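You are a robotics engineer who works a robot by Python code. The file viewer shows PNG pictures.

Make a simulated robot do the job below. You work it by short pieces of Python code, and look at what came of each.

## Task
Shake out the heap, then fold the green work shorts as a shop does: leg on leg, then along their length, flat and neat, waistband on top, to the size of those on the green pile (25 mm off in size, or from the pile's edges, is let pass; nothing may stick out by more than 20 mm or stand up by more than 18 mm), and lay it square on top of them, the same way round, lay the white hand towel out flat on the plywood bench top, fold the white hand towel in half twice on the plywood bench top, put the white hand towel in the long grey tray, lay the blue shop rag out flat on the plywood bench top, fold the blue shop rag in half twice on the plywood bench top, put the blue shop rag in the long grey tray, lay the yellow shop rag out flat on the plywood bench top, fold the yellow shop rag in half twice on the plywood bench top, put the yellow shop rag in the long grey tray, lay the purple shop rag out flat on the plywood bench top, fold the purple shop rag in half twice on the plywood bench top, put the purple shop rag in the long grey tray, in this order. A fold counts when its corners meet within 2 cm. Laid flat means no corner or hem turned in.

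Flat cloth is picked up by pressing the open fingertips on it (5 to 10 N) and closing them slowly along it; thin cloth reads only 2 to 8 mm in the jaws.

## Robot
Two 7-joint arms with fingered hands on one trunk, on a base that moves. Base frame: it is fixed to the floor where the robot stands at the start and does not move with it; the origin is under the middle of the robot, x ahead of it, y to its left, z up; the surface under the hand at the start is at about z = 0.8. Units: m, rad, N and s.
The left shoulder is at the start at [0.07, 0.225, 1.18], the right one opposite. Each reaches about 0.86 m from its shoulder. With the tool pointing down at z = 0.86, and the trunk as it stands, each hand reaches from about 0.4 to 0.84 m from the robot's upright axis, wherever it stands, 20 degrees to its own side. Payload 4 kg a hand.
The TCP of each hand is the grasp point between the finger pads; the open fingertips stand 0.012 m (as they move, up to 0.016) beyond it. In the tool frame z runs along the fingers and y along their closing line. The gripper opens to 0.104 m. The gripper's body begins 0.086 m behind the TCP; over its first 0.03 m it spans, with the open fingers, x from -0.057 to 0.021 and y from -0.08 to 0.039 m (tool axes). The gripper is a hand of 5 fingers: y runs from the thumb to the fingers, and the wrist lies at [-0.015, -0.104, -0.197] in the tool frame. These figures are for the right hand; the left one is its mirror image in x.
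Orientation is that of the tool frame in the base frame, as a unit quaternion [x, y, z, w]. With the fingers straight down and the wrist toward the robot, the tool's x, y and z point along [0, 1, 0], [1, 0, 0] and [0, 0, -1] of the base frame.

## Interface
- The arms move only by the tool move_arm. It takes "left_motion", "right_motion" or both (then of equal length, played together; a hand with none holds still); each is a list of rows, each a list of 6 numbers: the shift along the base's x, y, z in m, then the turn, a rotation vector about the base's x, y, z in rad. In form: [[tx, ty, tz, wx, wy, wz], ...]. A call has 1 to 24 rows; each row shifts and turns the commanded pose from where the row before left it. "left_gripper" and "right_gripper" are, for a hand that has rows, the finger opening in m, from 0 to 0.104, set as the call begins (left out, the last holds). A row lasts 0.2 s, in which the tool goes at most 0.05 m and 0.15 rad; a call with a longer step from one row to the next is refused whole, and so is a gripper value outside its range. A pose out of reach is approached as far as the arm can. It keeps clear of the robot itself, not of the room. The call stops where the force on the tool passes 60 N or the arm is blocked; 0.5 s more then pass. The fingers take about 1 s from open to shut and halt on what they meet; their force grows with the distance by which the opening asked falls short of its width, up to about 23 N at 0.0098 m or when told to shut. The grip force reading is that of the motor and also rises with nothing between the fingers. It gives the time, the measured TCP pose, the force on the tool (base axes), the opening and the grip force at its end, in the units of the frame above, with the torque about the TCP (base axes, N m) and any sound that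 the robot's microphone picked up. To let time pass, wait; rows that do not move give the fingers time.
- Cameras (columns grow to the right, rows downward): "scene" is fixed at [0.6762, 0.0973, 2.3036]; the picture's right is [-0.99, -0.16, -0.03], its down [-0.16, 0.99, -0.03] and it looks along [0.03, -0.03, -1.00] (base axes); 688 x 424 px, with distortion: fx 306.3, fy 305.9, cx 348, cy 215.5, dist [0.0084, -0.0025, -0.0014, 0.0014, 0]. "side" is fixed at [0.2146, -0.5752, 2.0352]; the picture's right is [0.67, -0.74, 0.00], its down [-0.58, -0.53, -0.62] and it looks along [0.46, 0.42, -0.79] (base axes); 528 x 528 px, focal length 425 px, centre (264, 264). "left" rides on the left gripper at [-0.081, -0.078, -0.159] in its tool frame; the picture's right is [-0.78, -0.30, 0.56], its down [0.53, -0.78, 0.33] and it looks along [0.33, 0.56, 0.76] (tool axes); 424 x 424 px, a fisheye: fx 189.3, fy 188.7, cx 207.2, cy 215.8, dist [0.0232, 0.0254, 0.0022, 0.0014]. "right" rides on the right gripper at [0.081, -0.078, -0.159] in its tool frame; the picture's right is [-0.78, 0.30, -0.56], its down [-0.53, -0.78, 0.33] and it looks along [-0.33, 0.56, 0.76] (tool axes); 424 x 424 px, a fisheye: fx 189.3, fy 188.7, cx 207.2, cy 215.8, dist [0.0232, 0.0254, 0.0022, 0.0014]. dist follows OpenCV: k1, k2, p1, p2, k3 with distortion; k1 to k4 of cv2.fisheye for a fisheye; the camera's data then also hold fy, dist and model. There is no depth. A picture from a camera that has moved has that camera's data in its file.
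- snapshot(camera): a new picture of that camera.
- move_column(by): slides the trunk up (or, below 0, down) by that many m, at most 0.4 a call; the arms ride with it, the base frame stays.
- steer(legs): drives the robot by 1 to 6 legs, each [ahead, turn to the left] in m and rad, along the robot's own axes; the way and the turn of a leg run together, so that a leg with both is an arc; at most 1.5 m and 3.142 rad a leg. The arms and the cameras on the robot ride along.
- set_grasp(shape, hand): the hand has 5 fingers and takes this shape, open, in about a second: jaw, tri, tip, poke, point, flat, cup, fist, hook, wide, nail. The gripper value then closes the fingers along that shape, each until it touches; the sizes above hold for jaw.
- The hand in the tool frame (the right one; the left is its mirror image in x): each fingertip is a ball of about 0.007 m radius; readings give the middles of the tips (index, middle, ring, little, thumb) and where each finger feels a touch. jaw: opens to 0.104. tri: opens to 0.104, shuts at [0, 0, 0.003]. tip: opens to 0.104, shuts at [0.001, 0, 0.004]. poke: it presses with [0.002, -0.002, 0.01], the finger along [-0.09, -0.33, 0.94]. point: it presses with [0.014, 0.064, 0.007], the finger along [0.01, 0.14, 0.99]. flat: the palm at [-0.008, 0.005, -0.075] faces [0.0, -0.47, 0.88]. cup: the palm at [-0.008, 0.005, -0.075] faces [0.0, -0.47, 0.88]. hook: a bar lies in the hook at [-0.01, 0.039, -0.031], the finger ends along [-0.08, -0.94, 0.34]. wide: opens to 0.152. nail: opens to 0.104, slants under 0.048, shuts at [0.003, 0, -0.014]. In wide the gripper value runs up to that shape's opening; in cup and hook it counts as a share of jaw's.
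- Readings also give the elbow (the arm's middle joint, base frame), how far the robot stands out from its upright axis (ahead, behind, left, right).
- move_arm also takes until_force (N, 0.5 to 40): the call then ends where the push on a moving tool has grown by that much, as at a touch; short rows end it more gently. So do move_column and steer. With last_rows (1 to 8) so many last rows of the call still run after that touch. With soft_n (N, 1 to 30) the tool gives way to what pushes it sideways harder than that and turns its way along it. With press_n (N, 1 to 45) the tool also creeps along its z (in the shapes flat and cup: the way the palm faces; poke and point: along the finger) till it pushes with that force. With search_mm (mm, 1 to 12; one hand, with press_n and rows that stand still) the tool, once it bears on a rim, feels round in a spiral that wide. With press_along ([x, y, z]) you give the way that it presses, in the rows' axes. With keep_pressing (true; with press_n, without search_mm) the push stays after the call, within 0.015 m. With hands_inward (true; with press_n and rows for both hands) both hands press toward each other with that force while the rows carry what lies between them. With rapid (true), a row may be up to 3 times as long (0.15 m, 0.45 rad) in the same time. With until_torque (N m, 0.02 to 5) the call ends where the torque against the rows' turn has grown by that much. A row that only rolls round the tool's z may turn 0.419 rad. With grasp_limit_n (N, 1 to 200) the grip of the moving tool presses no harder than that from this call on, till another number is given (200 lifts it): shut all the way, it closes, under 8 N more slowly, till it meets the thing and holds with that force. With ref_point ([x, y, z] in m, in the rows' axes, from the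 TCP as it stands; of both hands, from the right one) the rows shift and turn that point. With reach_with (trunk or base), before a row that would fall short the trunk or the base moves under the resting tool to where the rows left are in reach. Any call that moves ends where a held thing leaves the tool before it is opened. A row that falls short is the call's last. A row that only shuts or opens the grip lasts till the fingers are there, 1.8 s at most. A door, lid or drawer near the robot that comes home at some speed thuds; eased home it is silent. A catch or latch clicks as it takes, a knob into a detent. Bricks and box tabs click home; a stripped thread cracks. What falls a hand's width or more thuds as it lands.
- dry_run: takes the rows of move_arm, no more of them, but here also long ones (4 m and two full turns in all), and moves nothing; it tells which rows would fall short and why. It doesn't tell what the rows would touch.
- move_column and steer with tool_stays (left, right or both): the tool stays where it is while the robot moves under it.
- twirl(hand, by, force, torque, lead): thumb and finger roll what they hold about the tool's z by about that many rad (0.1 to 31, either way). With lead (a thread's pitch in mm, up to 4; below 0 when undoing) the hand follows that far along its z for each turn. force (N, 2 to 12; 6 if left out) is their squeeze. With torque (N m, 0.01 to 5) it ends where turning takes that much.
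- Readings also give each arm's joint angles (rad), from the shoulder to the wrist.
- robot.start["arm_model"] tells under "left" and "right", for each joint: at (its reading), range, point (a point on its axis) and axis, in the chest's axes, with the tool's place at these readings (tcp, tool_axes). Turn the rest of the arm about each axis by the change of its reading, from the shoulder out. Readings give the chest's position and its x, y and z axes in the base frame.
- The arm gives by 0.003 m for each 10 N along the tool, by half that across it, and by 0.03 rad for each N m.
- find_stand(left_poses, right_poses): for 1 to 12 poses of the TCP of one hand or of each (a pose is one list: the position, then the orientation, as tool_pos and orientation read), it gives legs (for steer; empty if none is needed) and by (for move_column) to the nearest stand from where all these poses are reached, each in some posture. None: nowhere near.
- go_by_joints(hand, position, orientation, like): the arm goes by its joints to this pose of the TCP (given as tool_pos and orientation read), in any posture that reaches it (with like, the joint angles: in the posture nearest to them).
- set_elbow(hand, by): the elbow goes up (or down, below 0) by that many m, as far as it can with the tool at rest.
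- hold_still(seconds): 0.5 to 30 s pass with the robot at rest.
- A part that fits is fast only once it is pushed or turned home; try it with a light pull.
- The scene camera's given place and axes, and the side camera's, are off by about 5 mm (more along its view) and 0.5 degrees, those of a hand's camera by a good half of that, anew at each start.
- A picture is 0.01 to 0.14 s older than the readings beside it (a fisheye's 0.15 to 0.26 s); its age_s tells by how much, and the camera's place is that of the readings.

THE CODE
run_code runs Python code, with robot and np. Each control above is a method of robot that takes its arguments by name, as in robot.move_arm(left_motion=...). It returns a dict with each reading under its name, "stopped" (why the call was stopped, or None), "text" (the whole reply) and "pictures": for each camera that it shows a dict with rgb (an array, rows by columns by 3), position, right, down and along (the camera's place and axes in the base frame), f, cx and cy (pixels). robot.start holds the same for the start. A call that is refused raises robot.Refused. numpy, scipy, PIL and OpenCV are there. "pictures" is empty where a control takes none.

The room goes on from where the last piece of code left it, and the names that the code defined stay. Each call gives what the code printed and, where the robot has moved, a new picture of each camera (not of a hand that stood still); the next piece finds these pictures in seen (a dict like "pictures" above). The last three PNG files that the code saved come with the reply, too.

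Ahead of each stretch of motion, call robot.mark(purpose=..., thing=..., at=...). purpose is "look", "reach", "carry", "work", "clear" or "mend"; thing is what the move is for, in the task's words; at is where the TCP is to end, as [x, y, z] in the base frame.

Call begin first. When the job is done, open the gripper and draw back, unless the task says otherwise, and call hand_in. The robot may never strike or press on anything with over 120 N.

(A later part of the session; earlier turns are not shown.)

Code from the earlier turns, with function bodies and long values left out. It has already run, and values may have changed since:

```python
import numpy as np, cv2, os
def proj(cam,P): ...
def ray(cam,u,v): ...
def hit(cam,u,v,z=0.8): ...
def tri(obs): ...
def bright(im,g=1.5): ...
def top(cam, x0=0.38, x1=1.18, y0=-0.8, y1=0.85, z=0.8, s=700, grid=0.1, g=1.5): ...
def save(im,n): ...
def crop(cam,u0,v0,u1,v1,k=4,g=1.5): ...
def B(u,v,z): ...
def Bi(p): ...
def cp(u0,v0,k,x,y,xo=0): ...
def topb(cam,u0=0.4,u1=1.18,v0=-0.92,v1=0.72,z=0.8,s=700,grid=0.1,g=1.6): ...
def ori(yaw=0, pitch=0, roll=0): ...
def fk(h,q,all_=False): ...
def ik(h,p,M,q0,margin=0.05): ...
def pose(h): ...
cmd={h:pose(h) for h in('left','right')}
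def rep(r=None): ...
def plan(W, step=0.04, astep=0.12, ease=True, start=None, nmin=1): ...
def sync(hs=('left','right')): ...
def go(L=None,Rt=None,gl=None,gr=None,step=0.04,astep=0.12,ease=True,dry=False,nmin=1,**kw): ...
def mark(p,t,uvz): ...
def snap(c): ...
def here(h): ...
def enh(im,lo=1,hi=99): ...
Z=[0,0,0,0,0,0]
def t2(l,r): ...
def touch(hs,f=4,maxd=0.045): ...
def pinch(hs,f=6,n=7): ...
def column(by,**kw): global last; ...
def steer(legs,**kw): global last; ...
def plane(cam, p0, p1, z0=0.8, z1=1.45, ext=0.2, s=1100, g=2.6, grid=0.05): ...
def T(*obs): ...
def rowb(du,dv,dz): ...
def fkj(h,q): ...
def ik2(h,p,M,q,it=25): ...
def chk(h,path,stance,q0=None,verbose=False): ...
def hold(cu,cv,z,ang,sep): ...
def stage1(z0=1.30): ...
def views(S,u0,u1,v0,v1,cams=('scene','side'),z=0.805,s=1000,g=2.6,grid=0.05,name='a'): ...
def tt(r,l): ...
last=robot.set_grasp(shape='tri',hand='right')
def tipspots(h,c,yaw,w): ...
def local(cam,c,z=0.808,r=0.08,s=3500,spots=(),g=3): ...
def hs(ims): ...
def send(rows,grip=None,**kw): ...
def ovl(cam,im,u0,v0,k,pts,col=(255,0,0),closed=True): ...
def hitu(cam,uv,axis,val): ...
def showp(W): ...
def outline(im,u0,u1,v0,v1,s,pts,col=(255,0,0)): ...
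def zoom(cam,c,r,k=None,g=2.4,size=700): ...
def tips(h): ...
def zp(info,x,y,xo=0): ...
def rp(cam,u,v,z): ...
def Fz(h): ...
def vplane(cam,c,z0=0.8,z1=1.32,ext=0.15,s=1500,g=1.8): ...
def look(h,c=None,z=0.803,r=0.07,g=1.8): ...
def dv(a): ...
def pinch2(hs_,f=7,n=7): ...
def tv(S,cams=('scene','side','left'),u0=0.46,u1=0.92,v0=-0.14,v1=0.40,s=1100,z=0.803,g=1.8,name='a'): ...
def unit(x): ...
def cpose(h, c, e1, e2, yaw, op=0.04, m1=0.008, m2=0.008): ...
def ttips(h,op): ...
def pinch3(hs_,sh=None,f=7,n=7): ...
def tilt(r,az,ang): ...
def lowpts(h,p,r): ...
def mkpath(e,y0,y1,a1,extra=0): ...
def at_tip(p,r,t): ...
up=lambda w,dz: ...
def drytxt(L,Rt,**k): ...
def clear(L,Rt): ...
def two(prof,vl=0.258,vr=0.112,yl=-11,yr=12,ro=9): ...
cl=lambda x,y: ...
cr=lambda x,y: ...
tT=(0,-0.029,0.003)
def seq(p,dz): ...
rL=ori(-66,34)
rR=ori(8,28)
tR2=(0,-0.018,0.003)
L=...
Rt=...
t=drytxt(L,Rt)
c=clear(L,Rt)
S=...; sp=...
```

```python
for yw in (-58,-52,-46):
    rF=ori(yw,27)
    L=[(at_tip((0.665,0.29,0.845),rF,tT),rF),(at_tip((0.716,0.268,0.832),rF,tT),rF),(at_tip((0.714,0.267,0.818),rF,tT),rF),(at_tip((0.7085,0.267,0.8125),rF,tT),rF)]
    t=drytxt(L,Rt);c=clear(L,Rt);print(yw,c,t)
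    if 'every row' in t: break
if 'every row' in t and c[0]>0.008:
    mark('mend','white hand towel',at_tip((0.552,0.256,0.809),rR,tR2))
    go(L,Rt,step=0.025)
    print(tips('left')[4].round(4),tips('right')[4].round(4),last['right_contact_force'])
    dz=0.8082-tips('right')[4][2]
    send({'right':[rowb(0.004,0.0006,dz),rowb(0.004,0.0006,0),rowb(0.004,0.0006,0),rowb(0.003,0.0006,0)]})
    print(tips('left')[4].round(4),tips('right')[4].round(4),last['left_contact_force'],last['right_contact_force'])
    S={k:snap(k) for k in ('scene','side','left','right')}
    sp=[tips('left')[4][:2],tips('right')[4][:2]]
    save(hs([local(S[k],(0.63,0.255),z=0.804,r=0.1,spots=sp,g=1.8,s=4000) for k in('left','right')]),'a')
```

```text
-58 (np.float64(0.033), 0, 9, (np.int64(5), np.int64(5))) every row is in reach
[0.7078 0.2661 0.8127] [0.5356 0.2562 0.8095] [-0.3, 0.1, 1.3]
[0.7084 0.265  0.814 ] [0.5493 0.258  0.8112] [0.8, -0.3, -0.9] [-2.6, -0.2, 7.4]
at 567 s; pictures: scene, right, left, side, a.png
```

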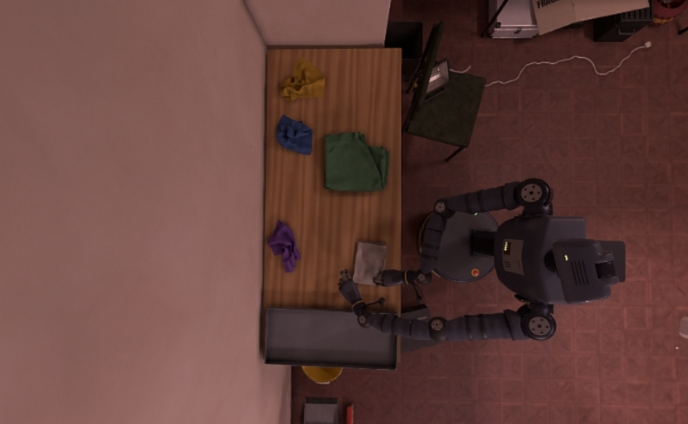

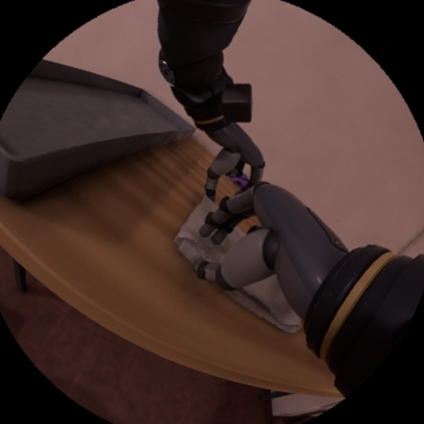

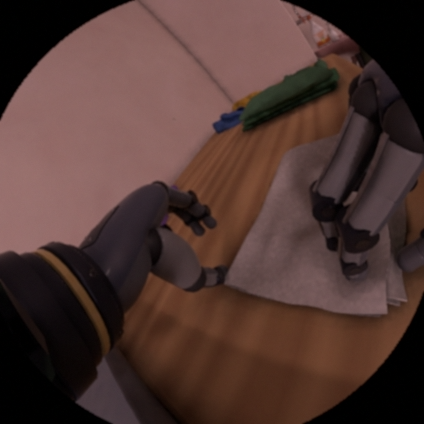

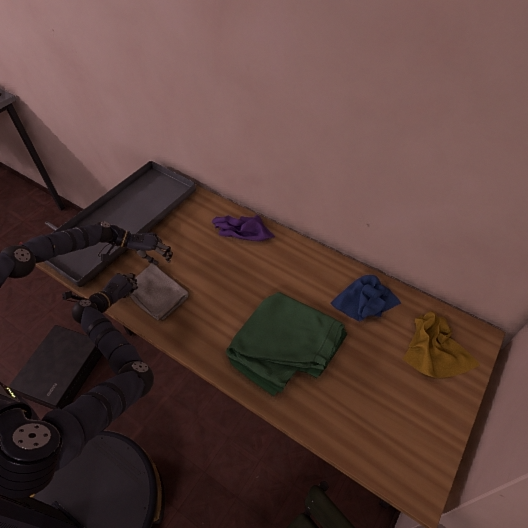

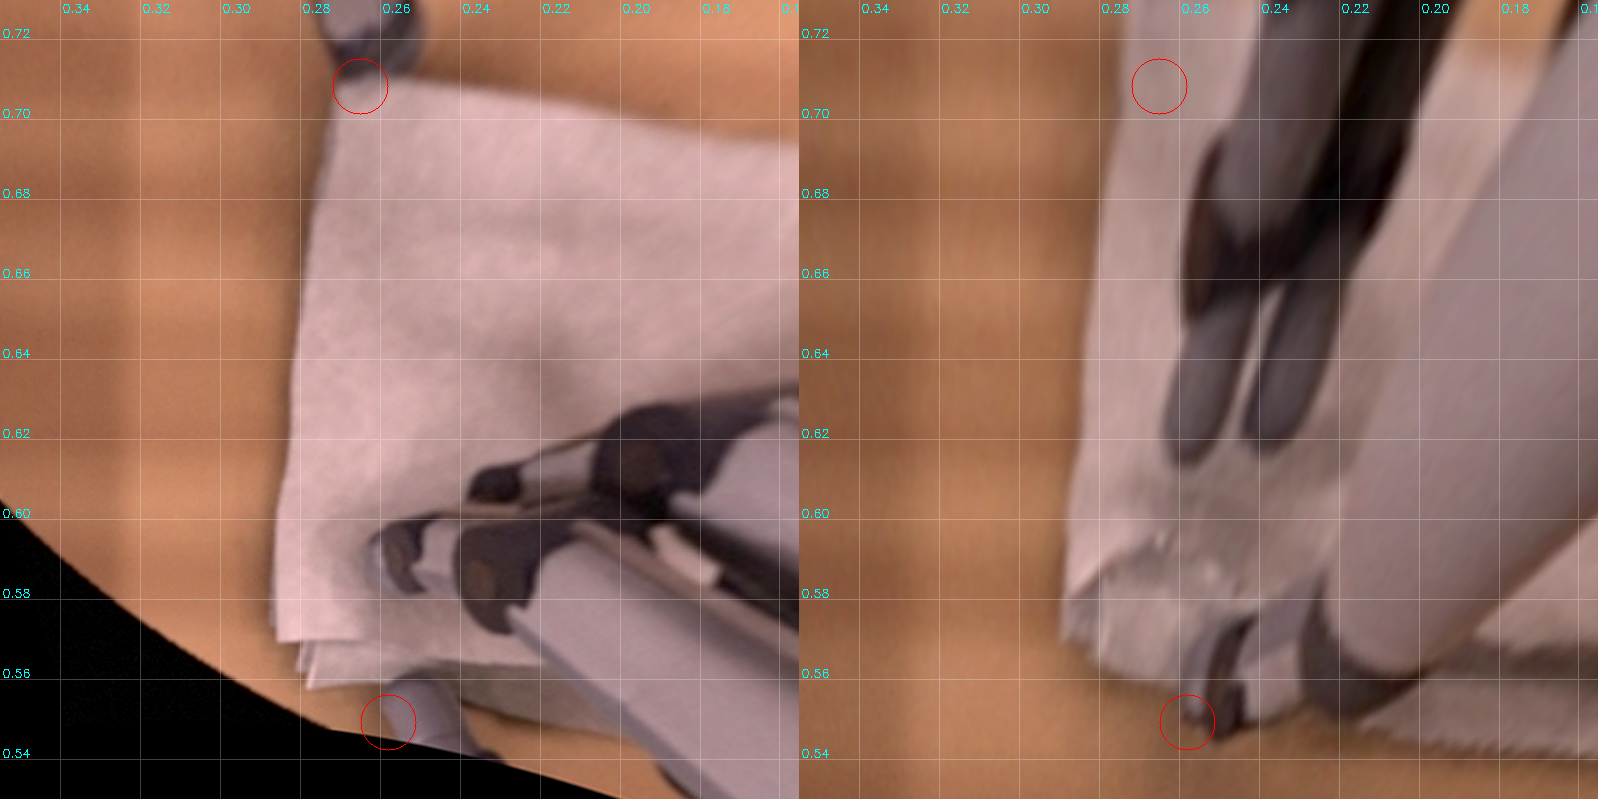

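```python
sync()
pl=Bi(cmd['left'][0]);pr=Bi(cmd['right'][0])
rL=ori(-6-11,0.7,-9);rR=ori(-6+11,1,9)
L=[((pl[0]+0.003,pl[1]+0.002,0.86),None),((0.67,0.275,0.868),ori(-42,16,-3)),((0.603,0.255,0.852),rL)]
Rt=[((pr[0]-0.006,pr[1]-0.003,0.853),None),((0.565,0.15,0.866),ori(8,16,5)),((0.584,0.112,0.852),rR)]
t=drytxt(L,Rt);c=clear(L,Rt);print(c,t)
if 'every row' in t and c[0]>0.008:
    mark('reach','white hand towel',(0.603,0.255,0.817))
    go(L,Rt,gl=0.046,gr=0.048,step=0.03)
    robot.hold_still(seconds=0.8)
    S={k:snap(k) for k in ('scene','side','left','right')}
    save(hs([look('left',z=0.808),look('right',z=0.812)]),'a')
    tv(S,cams=('scene','left','right'),u0=0.50,u1=0.74,v0=0.04,v1=0.32,s=2200,name='b',z=0.808)
    save(np.hstack([topb(S['scene'],0.42,1.16,0.34,0.74,z=0.84,s=1200,grid=0.05),topb(S['side'],0.42,1.16,0.34,0.74,z=0.84,s=1200,grid=0.05),topb(S['scene'],0.42,1.16,0.34,0.74,z=0.803,s=1200,grid=0.05)]),'c')
```

```text
(np.float64(0.022), 16, 17, (np.int64(0), np.int64(0))) every row is in reach
at 573 s; pictures: scene, right, left, side, a.png, b.png, c.png
```

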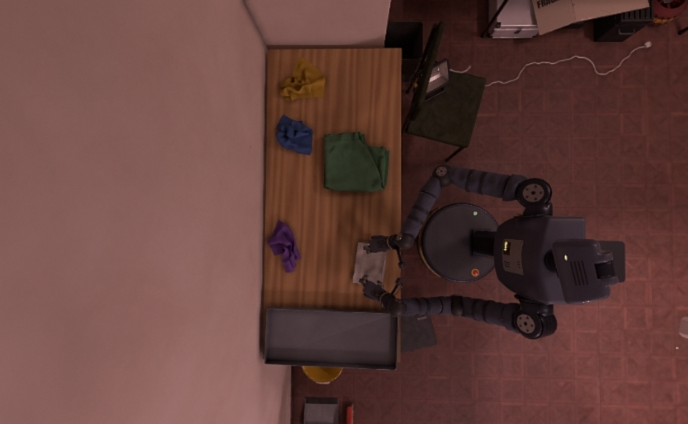

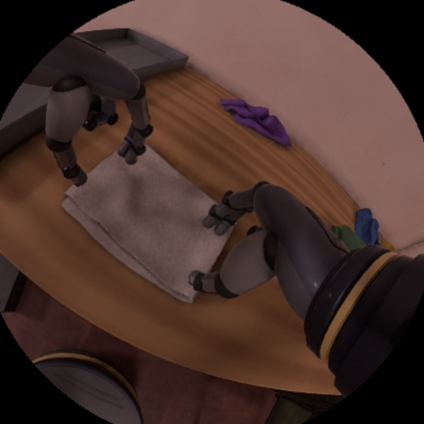

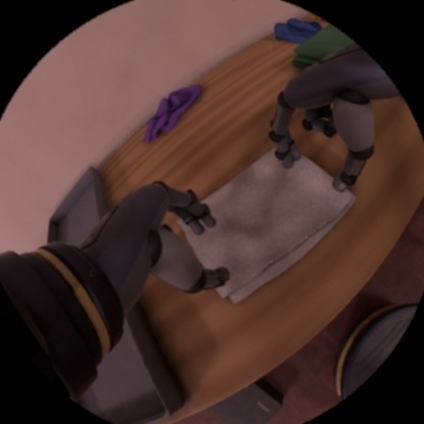

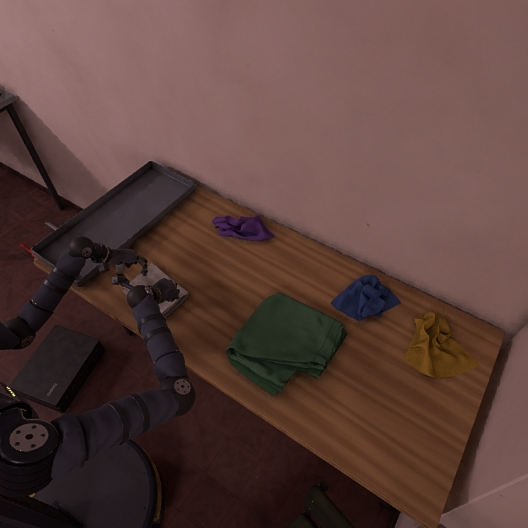

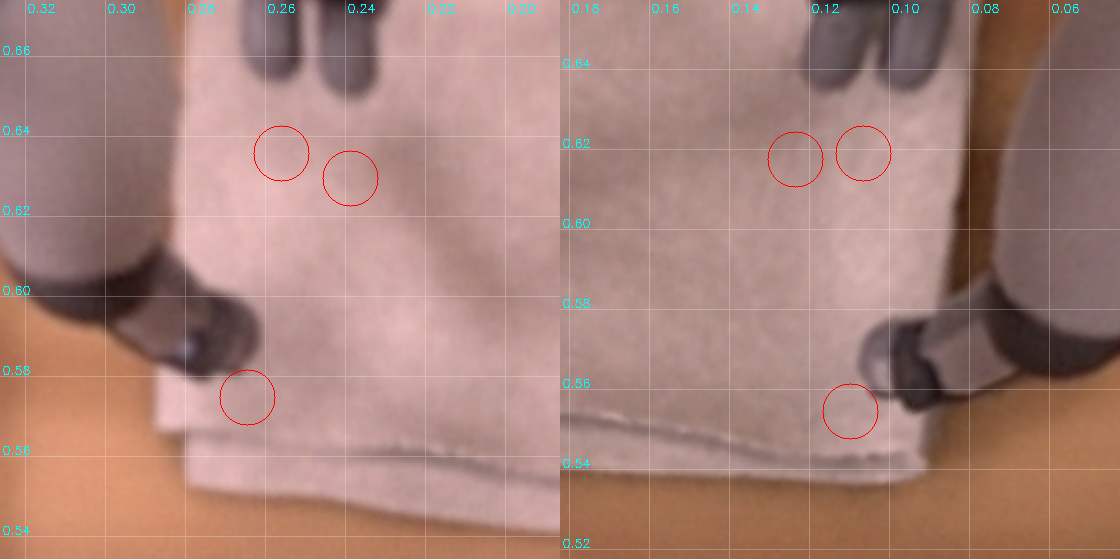

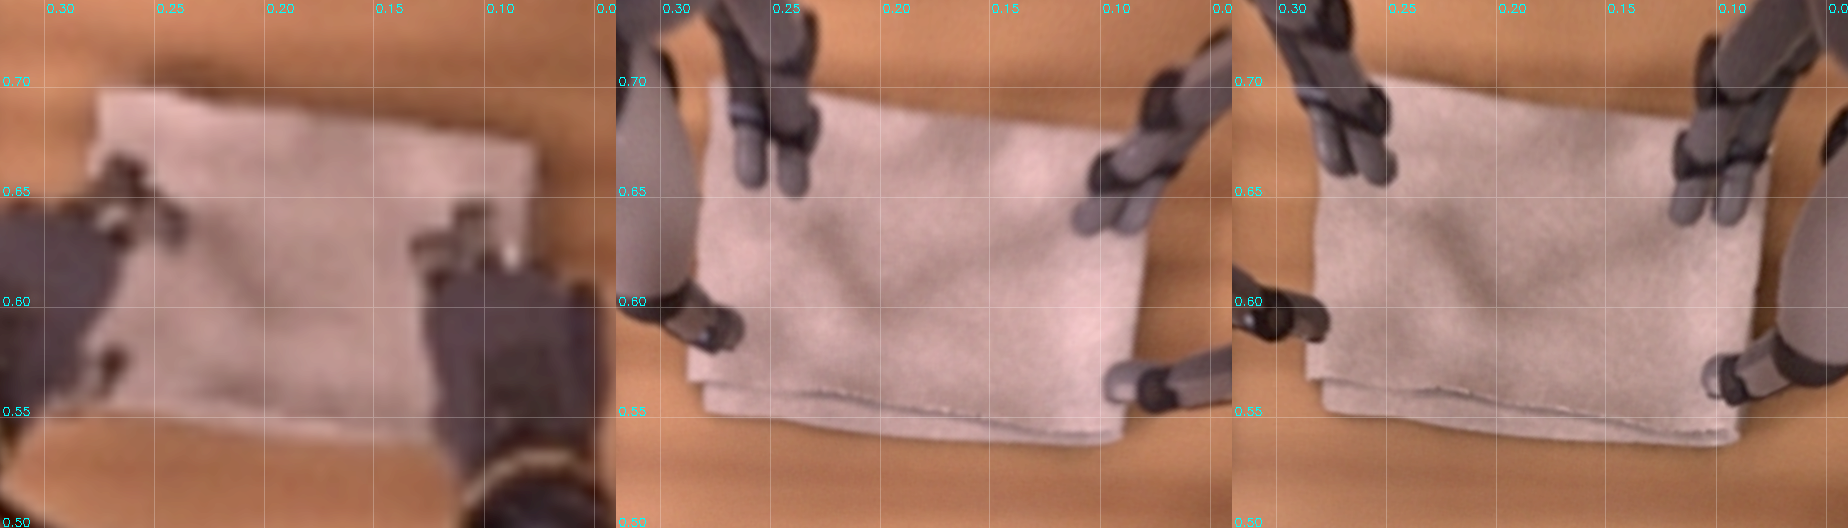

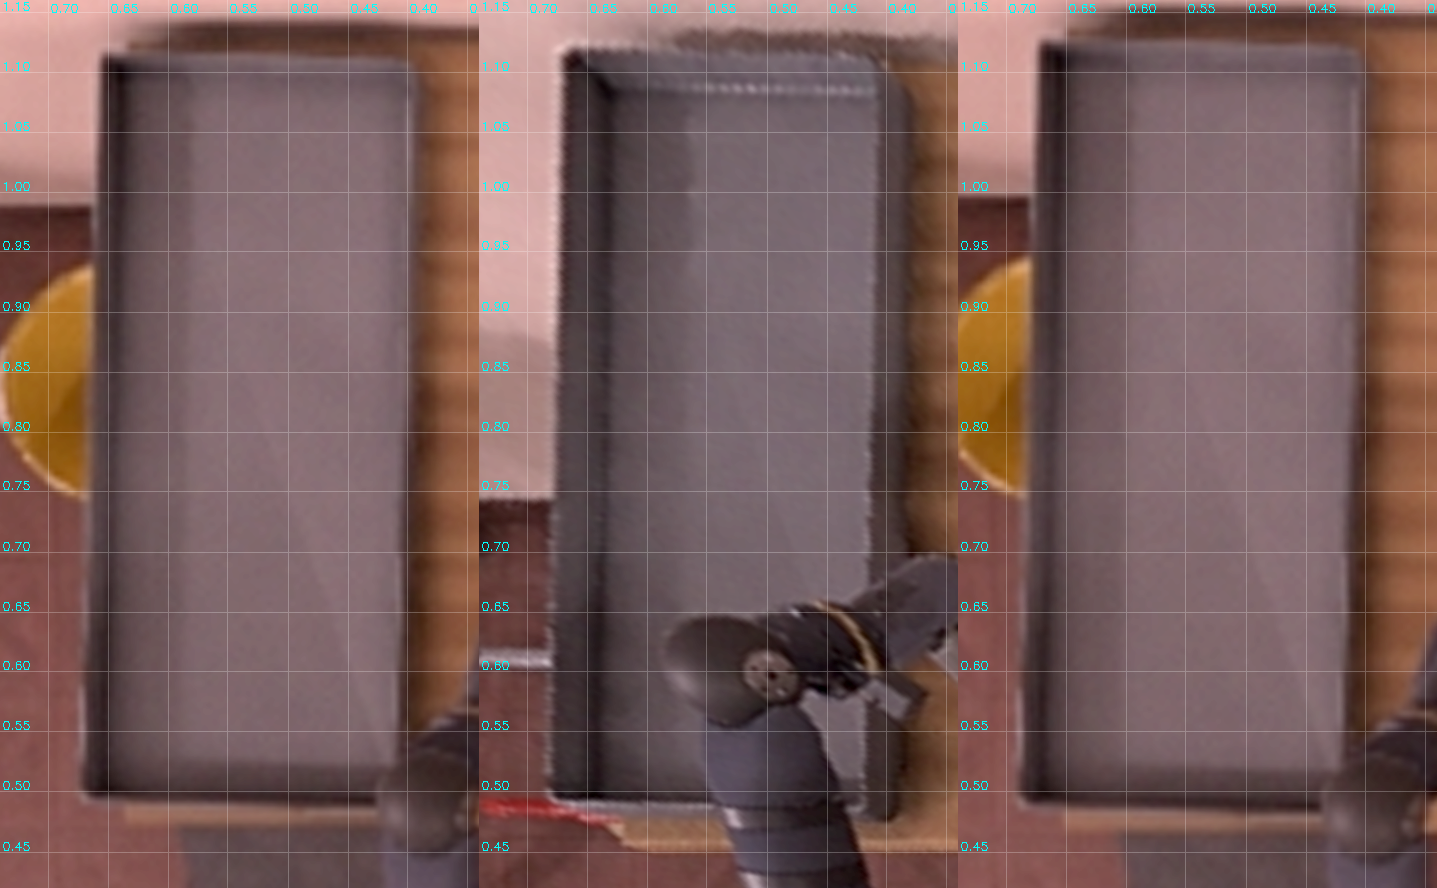

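```python
sync()
go([((0.605,0.255,0.8205),rL)],[((0.588,0.112,0.8205),rR)],step=0.015)
pinch3(['left','right'],{'left':(0,-0.003),'right':(0,0.003)})
sync()
pl=Bi(cmd['left'][0]);pr=Bi(cmd['right'][0])
mark('carry','white hand towel',(0.975,0.605,0.82))
go([((pl[0]+0.015,pl[1],0.885),rL)],[((pr[0]+0.015,pr[1],0.885),rR)],step=0.025)
rep()
S={k:snap(k) for k in ('scene','side','left','right')}
save(hs([crop(S[k],60,100,380,420,2.2,1.8) for k in('left','right')]),'a')
save(hs([zoom(S['side'],(0.62,0.18,0.85),50,g=1.8,size=700)[0],zoom(S['scene'],(0.62,0.18,0.85),36,g=1.8,size=700)[0]]),'b')
```

```text
press {'left': 0.8162, 'right': 0.8167} {'left': 2.97, 'right': 2.24} {'left': [0.8151, 0.8113, 0.8124], 'right': [0.8146, 0.812, 0.8127]}
 shut {'left': ([0.6043, 0.2506, 0.817], 0.0084, 0.0), 'right': ([0.5852, 0.116, 0.8169], 0.0121, 0.1)}
t 578.3 stopped None base [-0.0339, 0.0978, 0.156] chest z 1.1912
  left uvz [0.6171 0.2493 0.8809] yaw -17 z [-0.05 -0.16 -0.99] F [0.7, -0.8, -0.5] w 0.0001 g 22.9 q [ 0.6   0.02 -0.04  1.5  -2.82  1.5   3.01] el [0.26 0.34 0.93]
  right uvz [0.6008 0.1164 0.8808] yaw 5 z [-0.    0.15 -0.99] F [0.5, 0.1, 0.7] w 0.0 g 22.9 q [ 1.08  0.31 -1.24  1.49  0.59 -1.22  1.11] el [ 0.34 -0.2   1.05]
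at 579 s; pictures: scene, right, left, side, a.png, b.png
```

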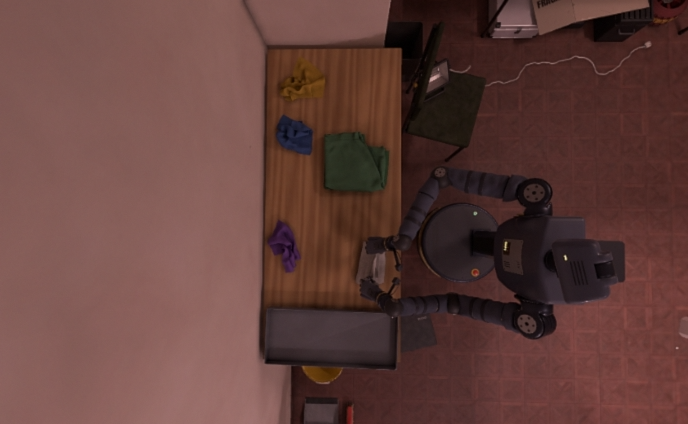

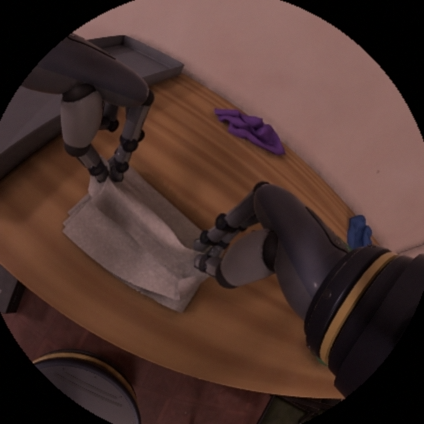

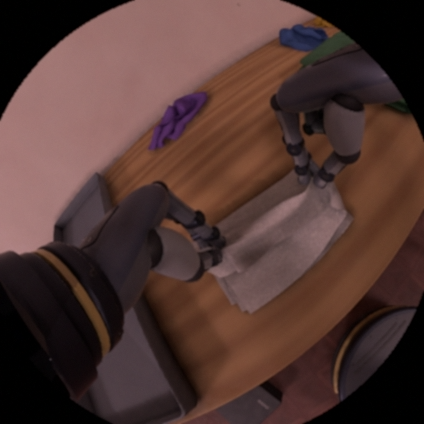

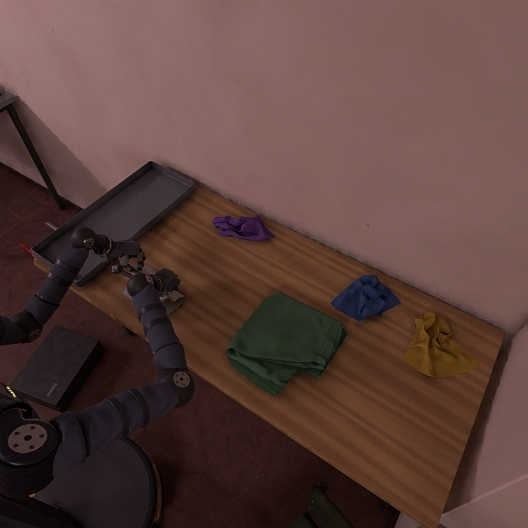

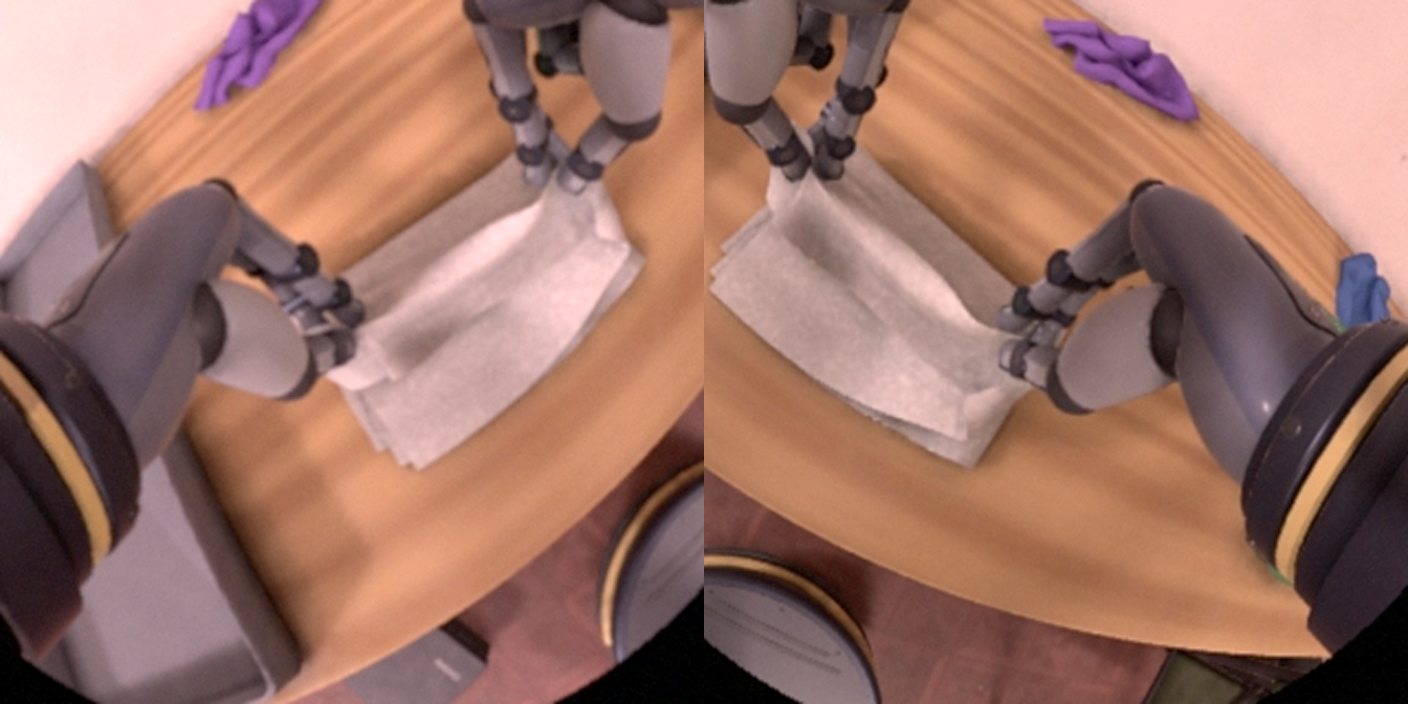

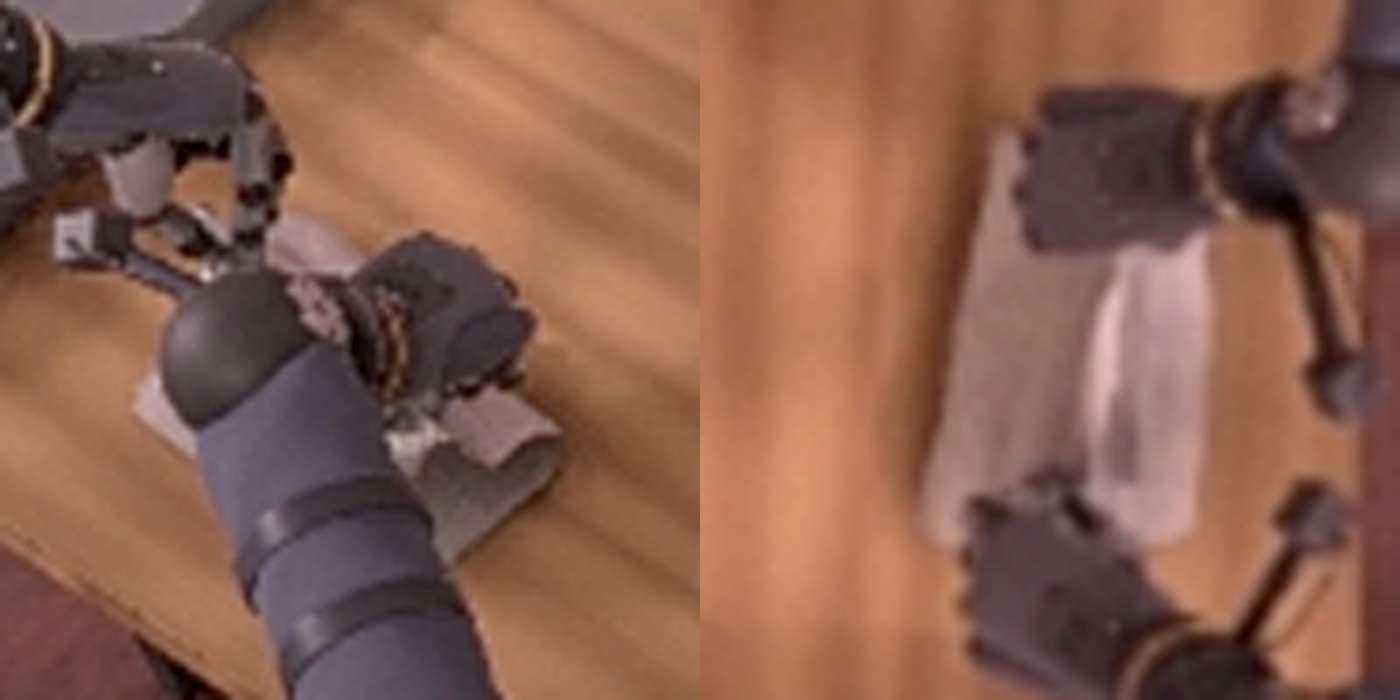

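```python
tv(S,cams=('scene','left','right'),u0=0.50,u1=0.74,v0=0.04,v1=0.32,s=2200,name='b',z=0.805)
save(hs([zoom(S['left'],(0.59,0.25,0.84),55,g=1.7,size=750)[0],zoom(S['right'],(0.575,0.11,0.84),55,g=1.7,size=750)[0]]),'a')
cl=lambda x,y:(S['left'],60+x/2.2,100+y/2.2)
cr=lambda x,y:(S['right'],60+(x-704)/2.2,100+y/2.2)
print(T(cl(418,467),cr(712,290)),T(cl(630,245),cr(966,440)),T(cl(644,260),cr(972,465)))
```

```text
(array([0.5514, 0.2736, 0.7972]), array([0.0008, 0.0008])) (array([0.5522, 0.1062, 0.8345]), array([0.0012, 0.0012])) (array([0.5458, 0.0831, 0.7881]), array([0., 0.]))
at 579 s; pictures: b.png, a.png
```

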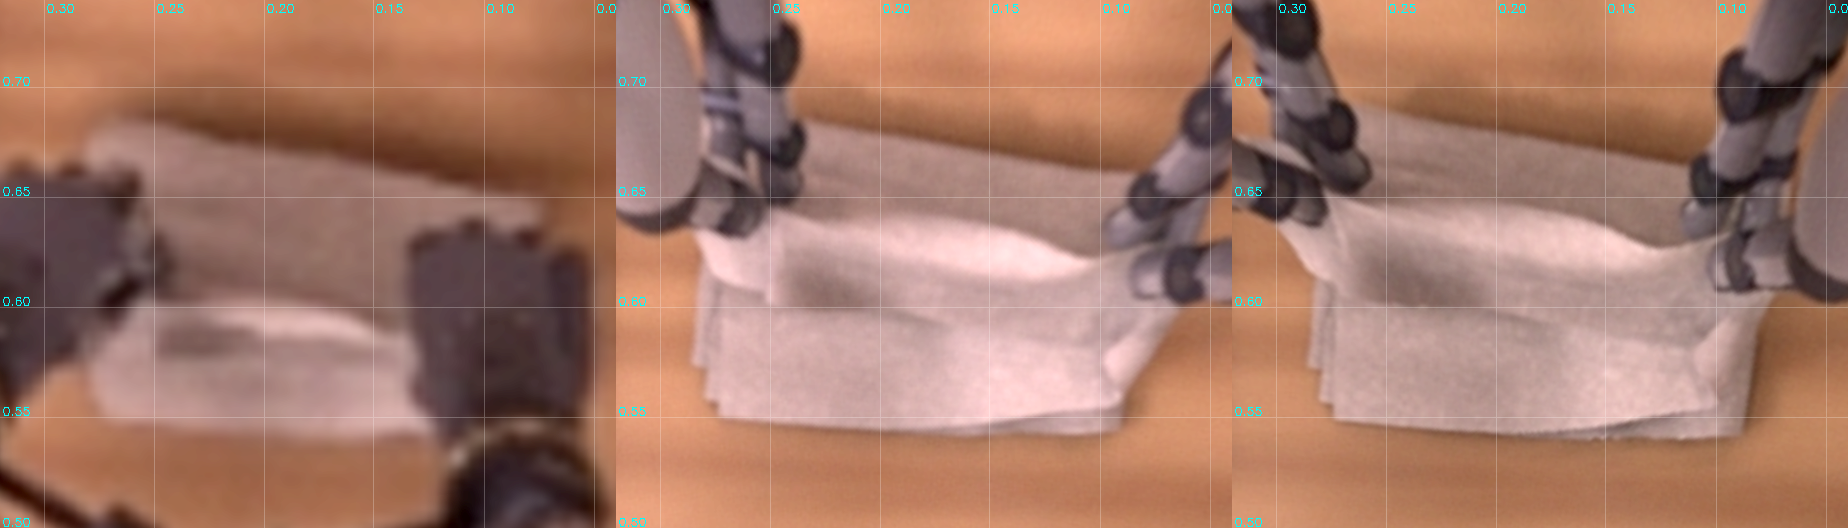

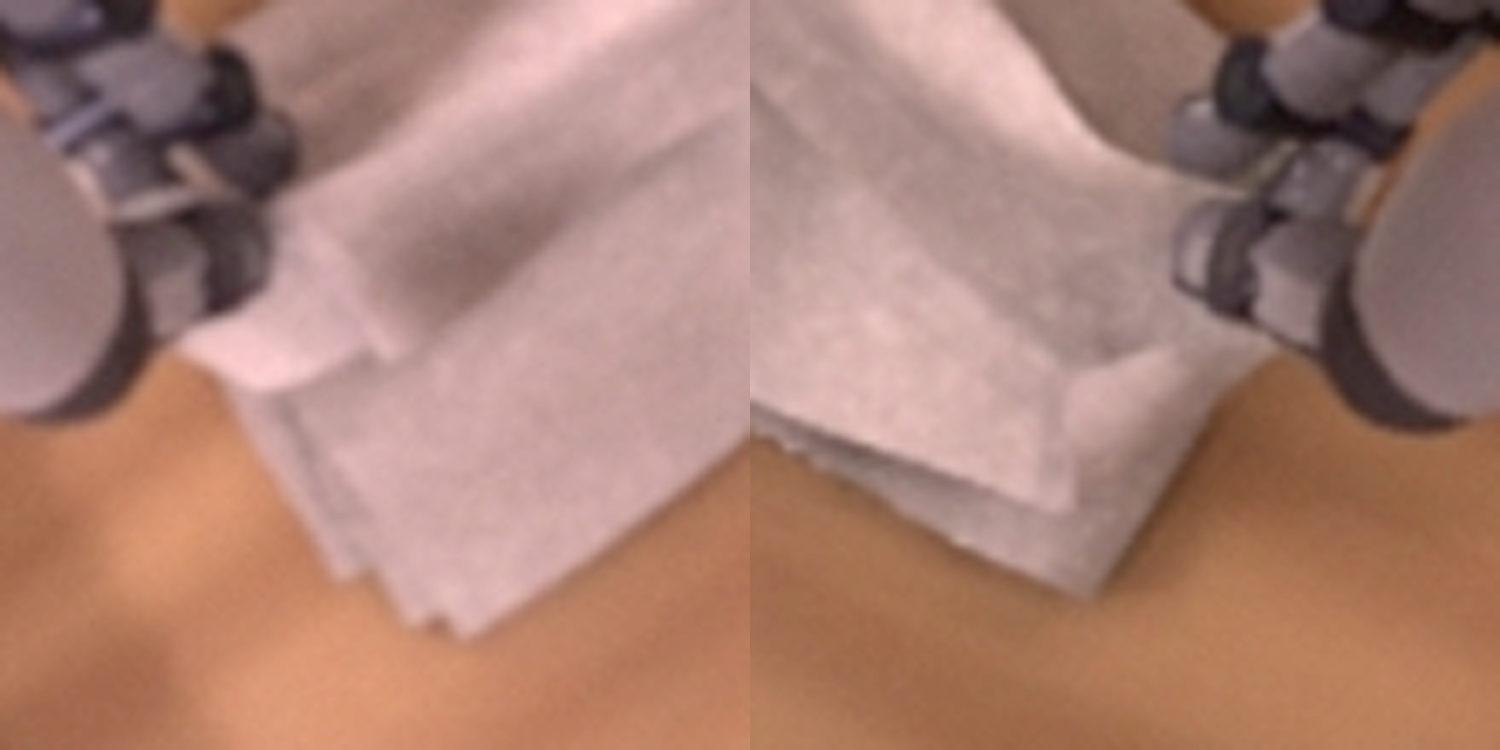

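```python
sync()
mark('mend','white hand towel',(0.586,0.114,0.82))
go([((0.612,0.249,0.865),None),((0.603,0.247,0.85),None)],[((0.592,0.116,0.85),None),((0.586,0.115,0.8205),None)],step=0.02)
send({'right':[Z]*2},press_n=2.5)
send({'right':[Z]*4},{'right':0.046},press_n=2.5)
rep()
sync()
rP=ori(4,42);tR2=(0,-0.018,0.003)
L=[((0.61,0.248,0.86),None),((0.645,0.252,0.895),None),((0.645,0.252,0.895),None)]
Rt=[((0.583,0.114,0.845),None),((0.55,0.16,0.853),ori(5,25,4)),(at_tip((0.528,0.225,0.822),rP,tR2),rP)]
t=drytxt(L,Rt);c=clear(L,Rt);print(c,t,lowpts('right',*Rt[-1]))
S={k:snap(k) for k in ('scene','side','left','right')}
tv(S,cams=('scene','left','right'),u0=0.50,u1=0.74,v0=0.04,v1=0.32,s=2200,name='b',z=0.805)
```

```text
t 582.7 stopped None base [-0.0339, 0.0978, 0.156] chest z 1.193
  left uvz [0.6045 0.2477 0.8489] yaw -17 z [-0.05 -0.15 -0.99] F [0.6, -0.2, -0.1] w 0.0001 g 22.7 q [ 0.52  0.02 -0.04  1.52 -2.82  1.44  3.  ] el [0.23 0.33 0.92]
  right uvz [0.5853 0.1152 0.8168] yaw 5 z [-0.    0.15 -0.99] F [0.6, -0.8, 0.2] w 0.046 g 0.1 q [ 0.98  0.31 -1.3   1.46  0.49 -1.12  1.16] el [ 0.32 -0.2   1.02]
(np.float64(0.018), 1, 15, (np.int64(0), np.int64(0))) every row is in reach {'tip': [0.547, 0.226, 0.828], 'thk': [0.479, 0.222, 0.829], 'thb': [0.426, 0.218, 0.85], 'fk': [0.539, 0.234, 0.904], 'fk2': [0.54, 0.214, 0.904], 'lit': [0.518, 0.174, 0.894], 'body1': [0.427, 0.161, 0.847], 'body2': [0.421, 0.239, 0.847], 'cam': [0.37, 0.295, 0.902], 'wr': [0.332, 0.196, 0.913]}
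at 583 s; pictures: scene, right, left, side, b.png
```

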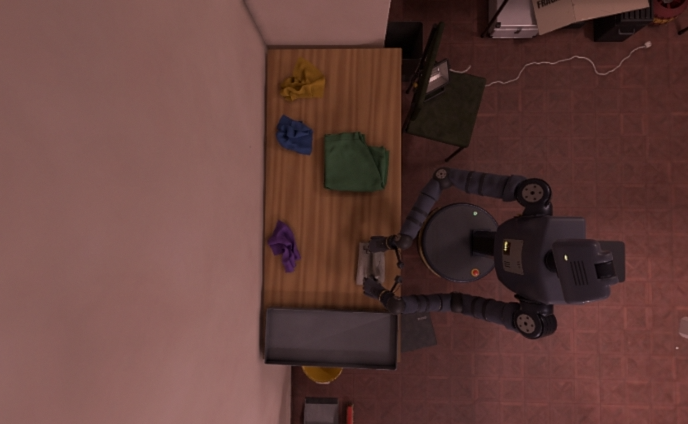

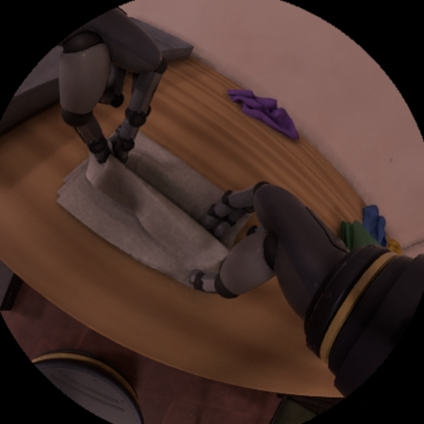

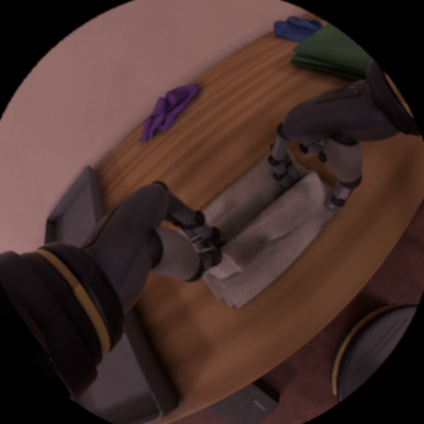

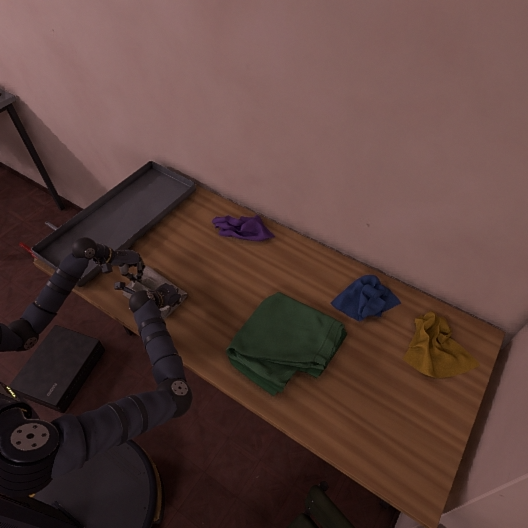

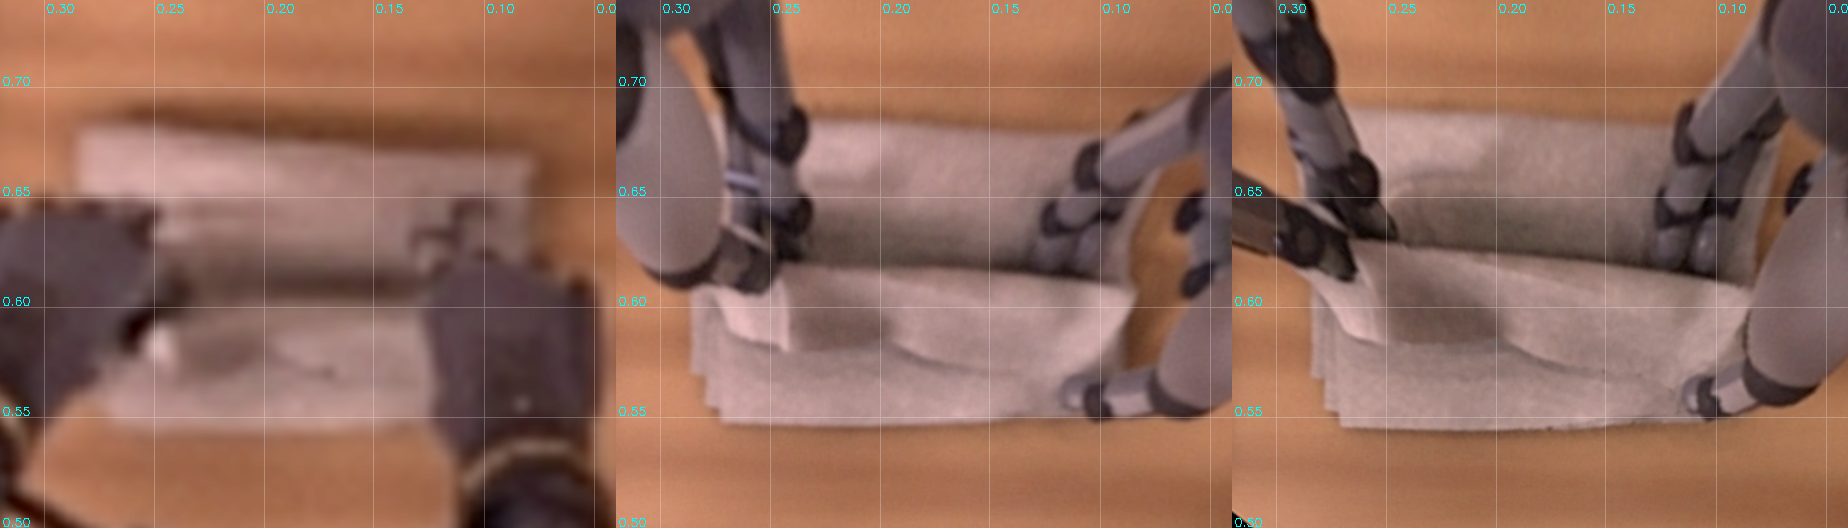

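```python
sync()
rP=ori(4,40)
L=[((0.606,0.248,0.852),None),((0.63,0.25,0.866),None),((0.632,0.25,0.868),None),((0.632,0.25,0.868),None)]
Rt=[((0.583,0.114,0.847),None),((0.545,0.165,0.852),ori(5,25,4)),(at_tip((0.528,0.228,0.824),rP,tR2),rP),(at_tip((0.533,0.23,0.8118),rP,tR2),rP)]
t=drytxt(L,Rt);c=clear(L,Rt);print(c,t)
if 'every row' in t and c[0]>0.008:
    mark('mend','white hand towel',at_tip((0.558,0.235,0.811),rP,tR2))
    send({'right':[Z,Z,rowb(0,0,0.002)]},{'right':0.066})
    go(L[:1],Rt[:1],step=0.02)
    go(L[1:],Rt[1:],gr=0.024,step=0.03,astep=0.14)
    print(tips('right')[4].round(4),last['right_contact_force'])
    dz=0.8106-tips('right')[4][2]
    send({'right':[rowb(0.005,0.001,dz)]+[rowb(0.005,0.001,0)]*4})
    print(tips('right')[4].round(4),last['right_contact_force'])
    S={k:snap(k) for k in ('scene','side','left','right')}
    tv(S,cams=('scene','left','right'),u0=0.50,u1=0.74,v0=0.04,v1=0.32,s=2200,name='b',z=0.805)
```

```text
(np.float64(0.014), 1, 15, (np.int64(0), np.int64(0))) every row is in reach
[0.5322 0.2313 0.81  ] [-0.1, -0.3, -0.3]
[0.558  0.234  0.8099] [-0.4, 0.5, 0.3]
at 588 s; pictures: scene, right, left, side, b.png
```

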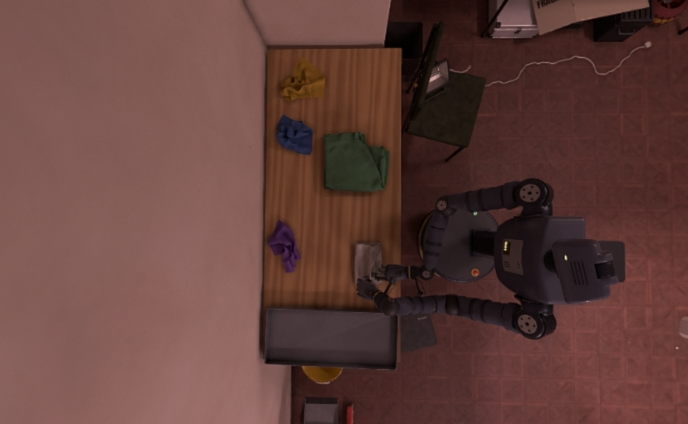

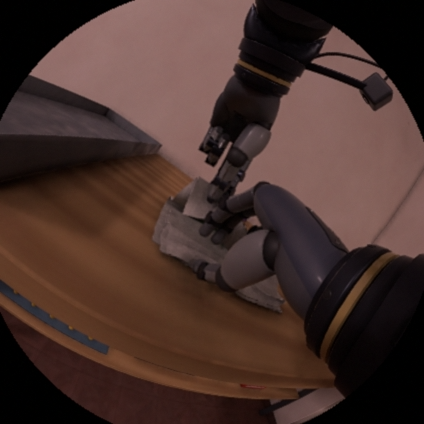

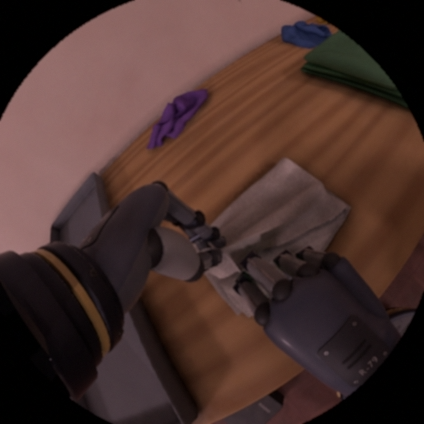

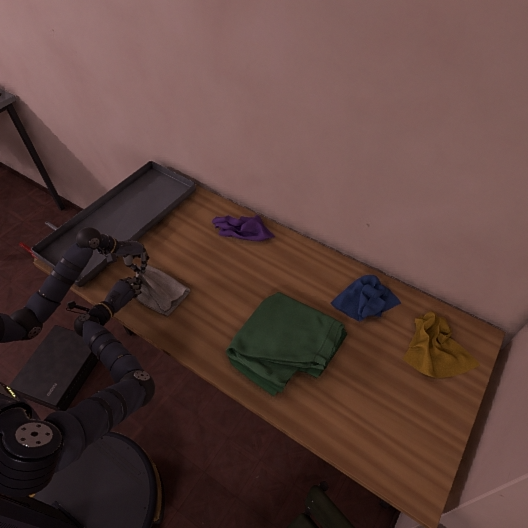

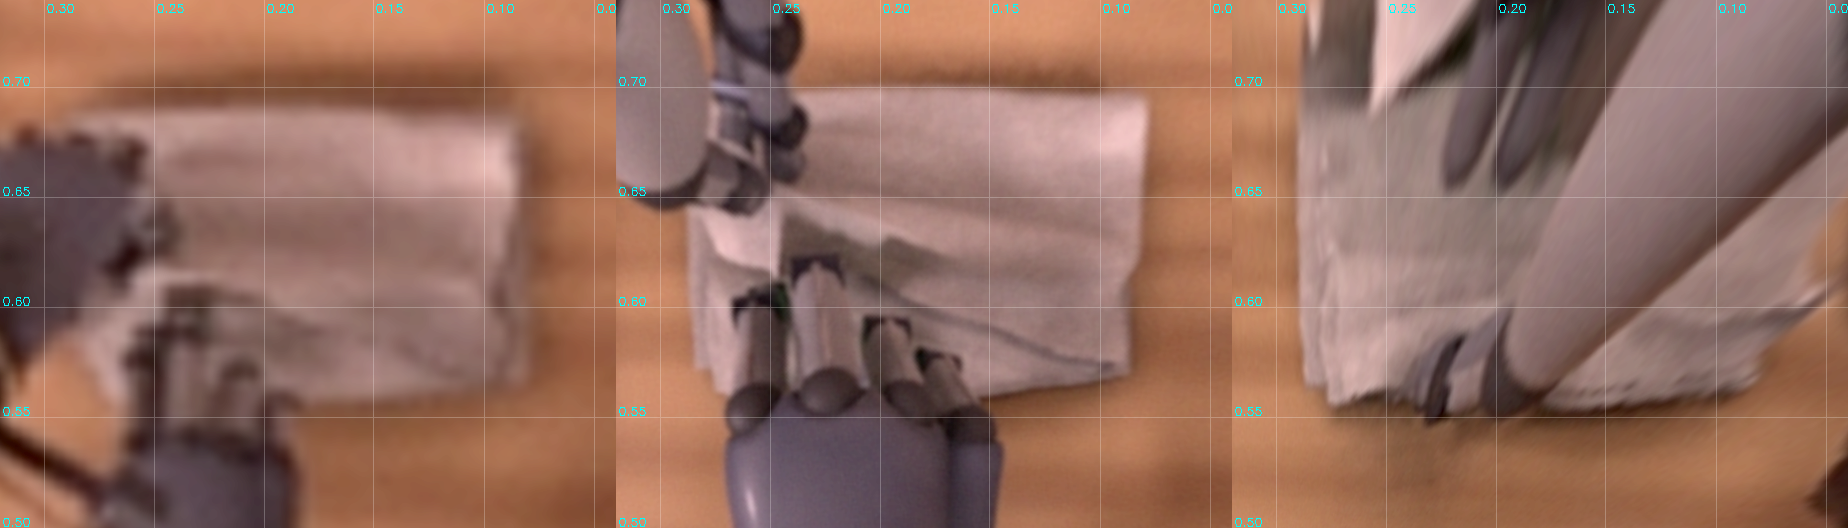

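```python
sync(['right'])
mark('clear','white hand towel',(0.57,0.11,0.86))
go(None,[(at_tip((0.548,0.228,0.825),rP,tR2),rP),((0.575,0.11,0.862),ori(14,10,6))],step=0.035,astep=0.14)
S={k:snap(k) for k in ('scene','side','left','right')}
tv(S,cams=('scene','left','right'),u0=0.50,u1=0.74,v0=0.04,v1=0.32,s=2200,name='b',z=0.805)
save(hs([zoom(S['left'],(0.59,0.26,0.82),45,g=1.7,size=700)[0],zoom(S['right'],(0.59,0.26,0.82),45,g=1.7,size=700)[0]]),'a');rep()
```

```text
t 590.0 stopped None base [-0.0339, 0.0978, 0.156] chest z 1.1935
  left uvz [0.6305 0.2503 0.8678] yaw -17 z [-0.05 -0.16 -0.99] F [-0.5, -0.1, 0.3] w 0.0001 g 23.0 q [ 0.62  0.04 -0.06  1.42 -2.8   1.43  3.01] el [0.26 0.34 0.94]
  right uvz [0.5738 0.1121 0.8626] yaw 14 z [ 0.14  0.14 -0.98] F [0.6, -0.5, 0.5] w 0.0242 g 0.1 q [ 1.02  0.43 -1.35  1.68  0.41 -1.07  1.13] el [ 0.32 -0.24  1.04]
at 590 s; pictures: scene, right, side, b.png, a.png
```

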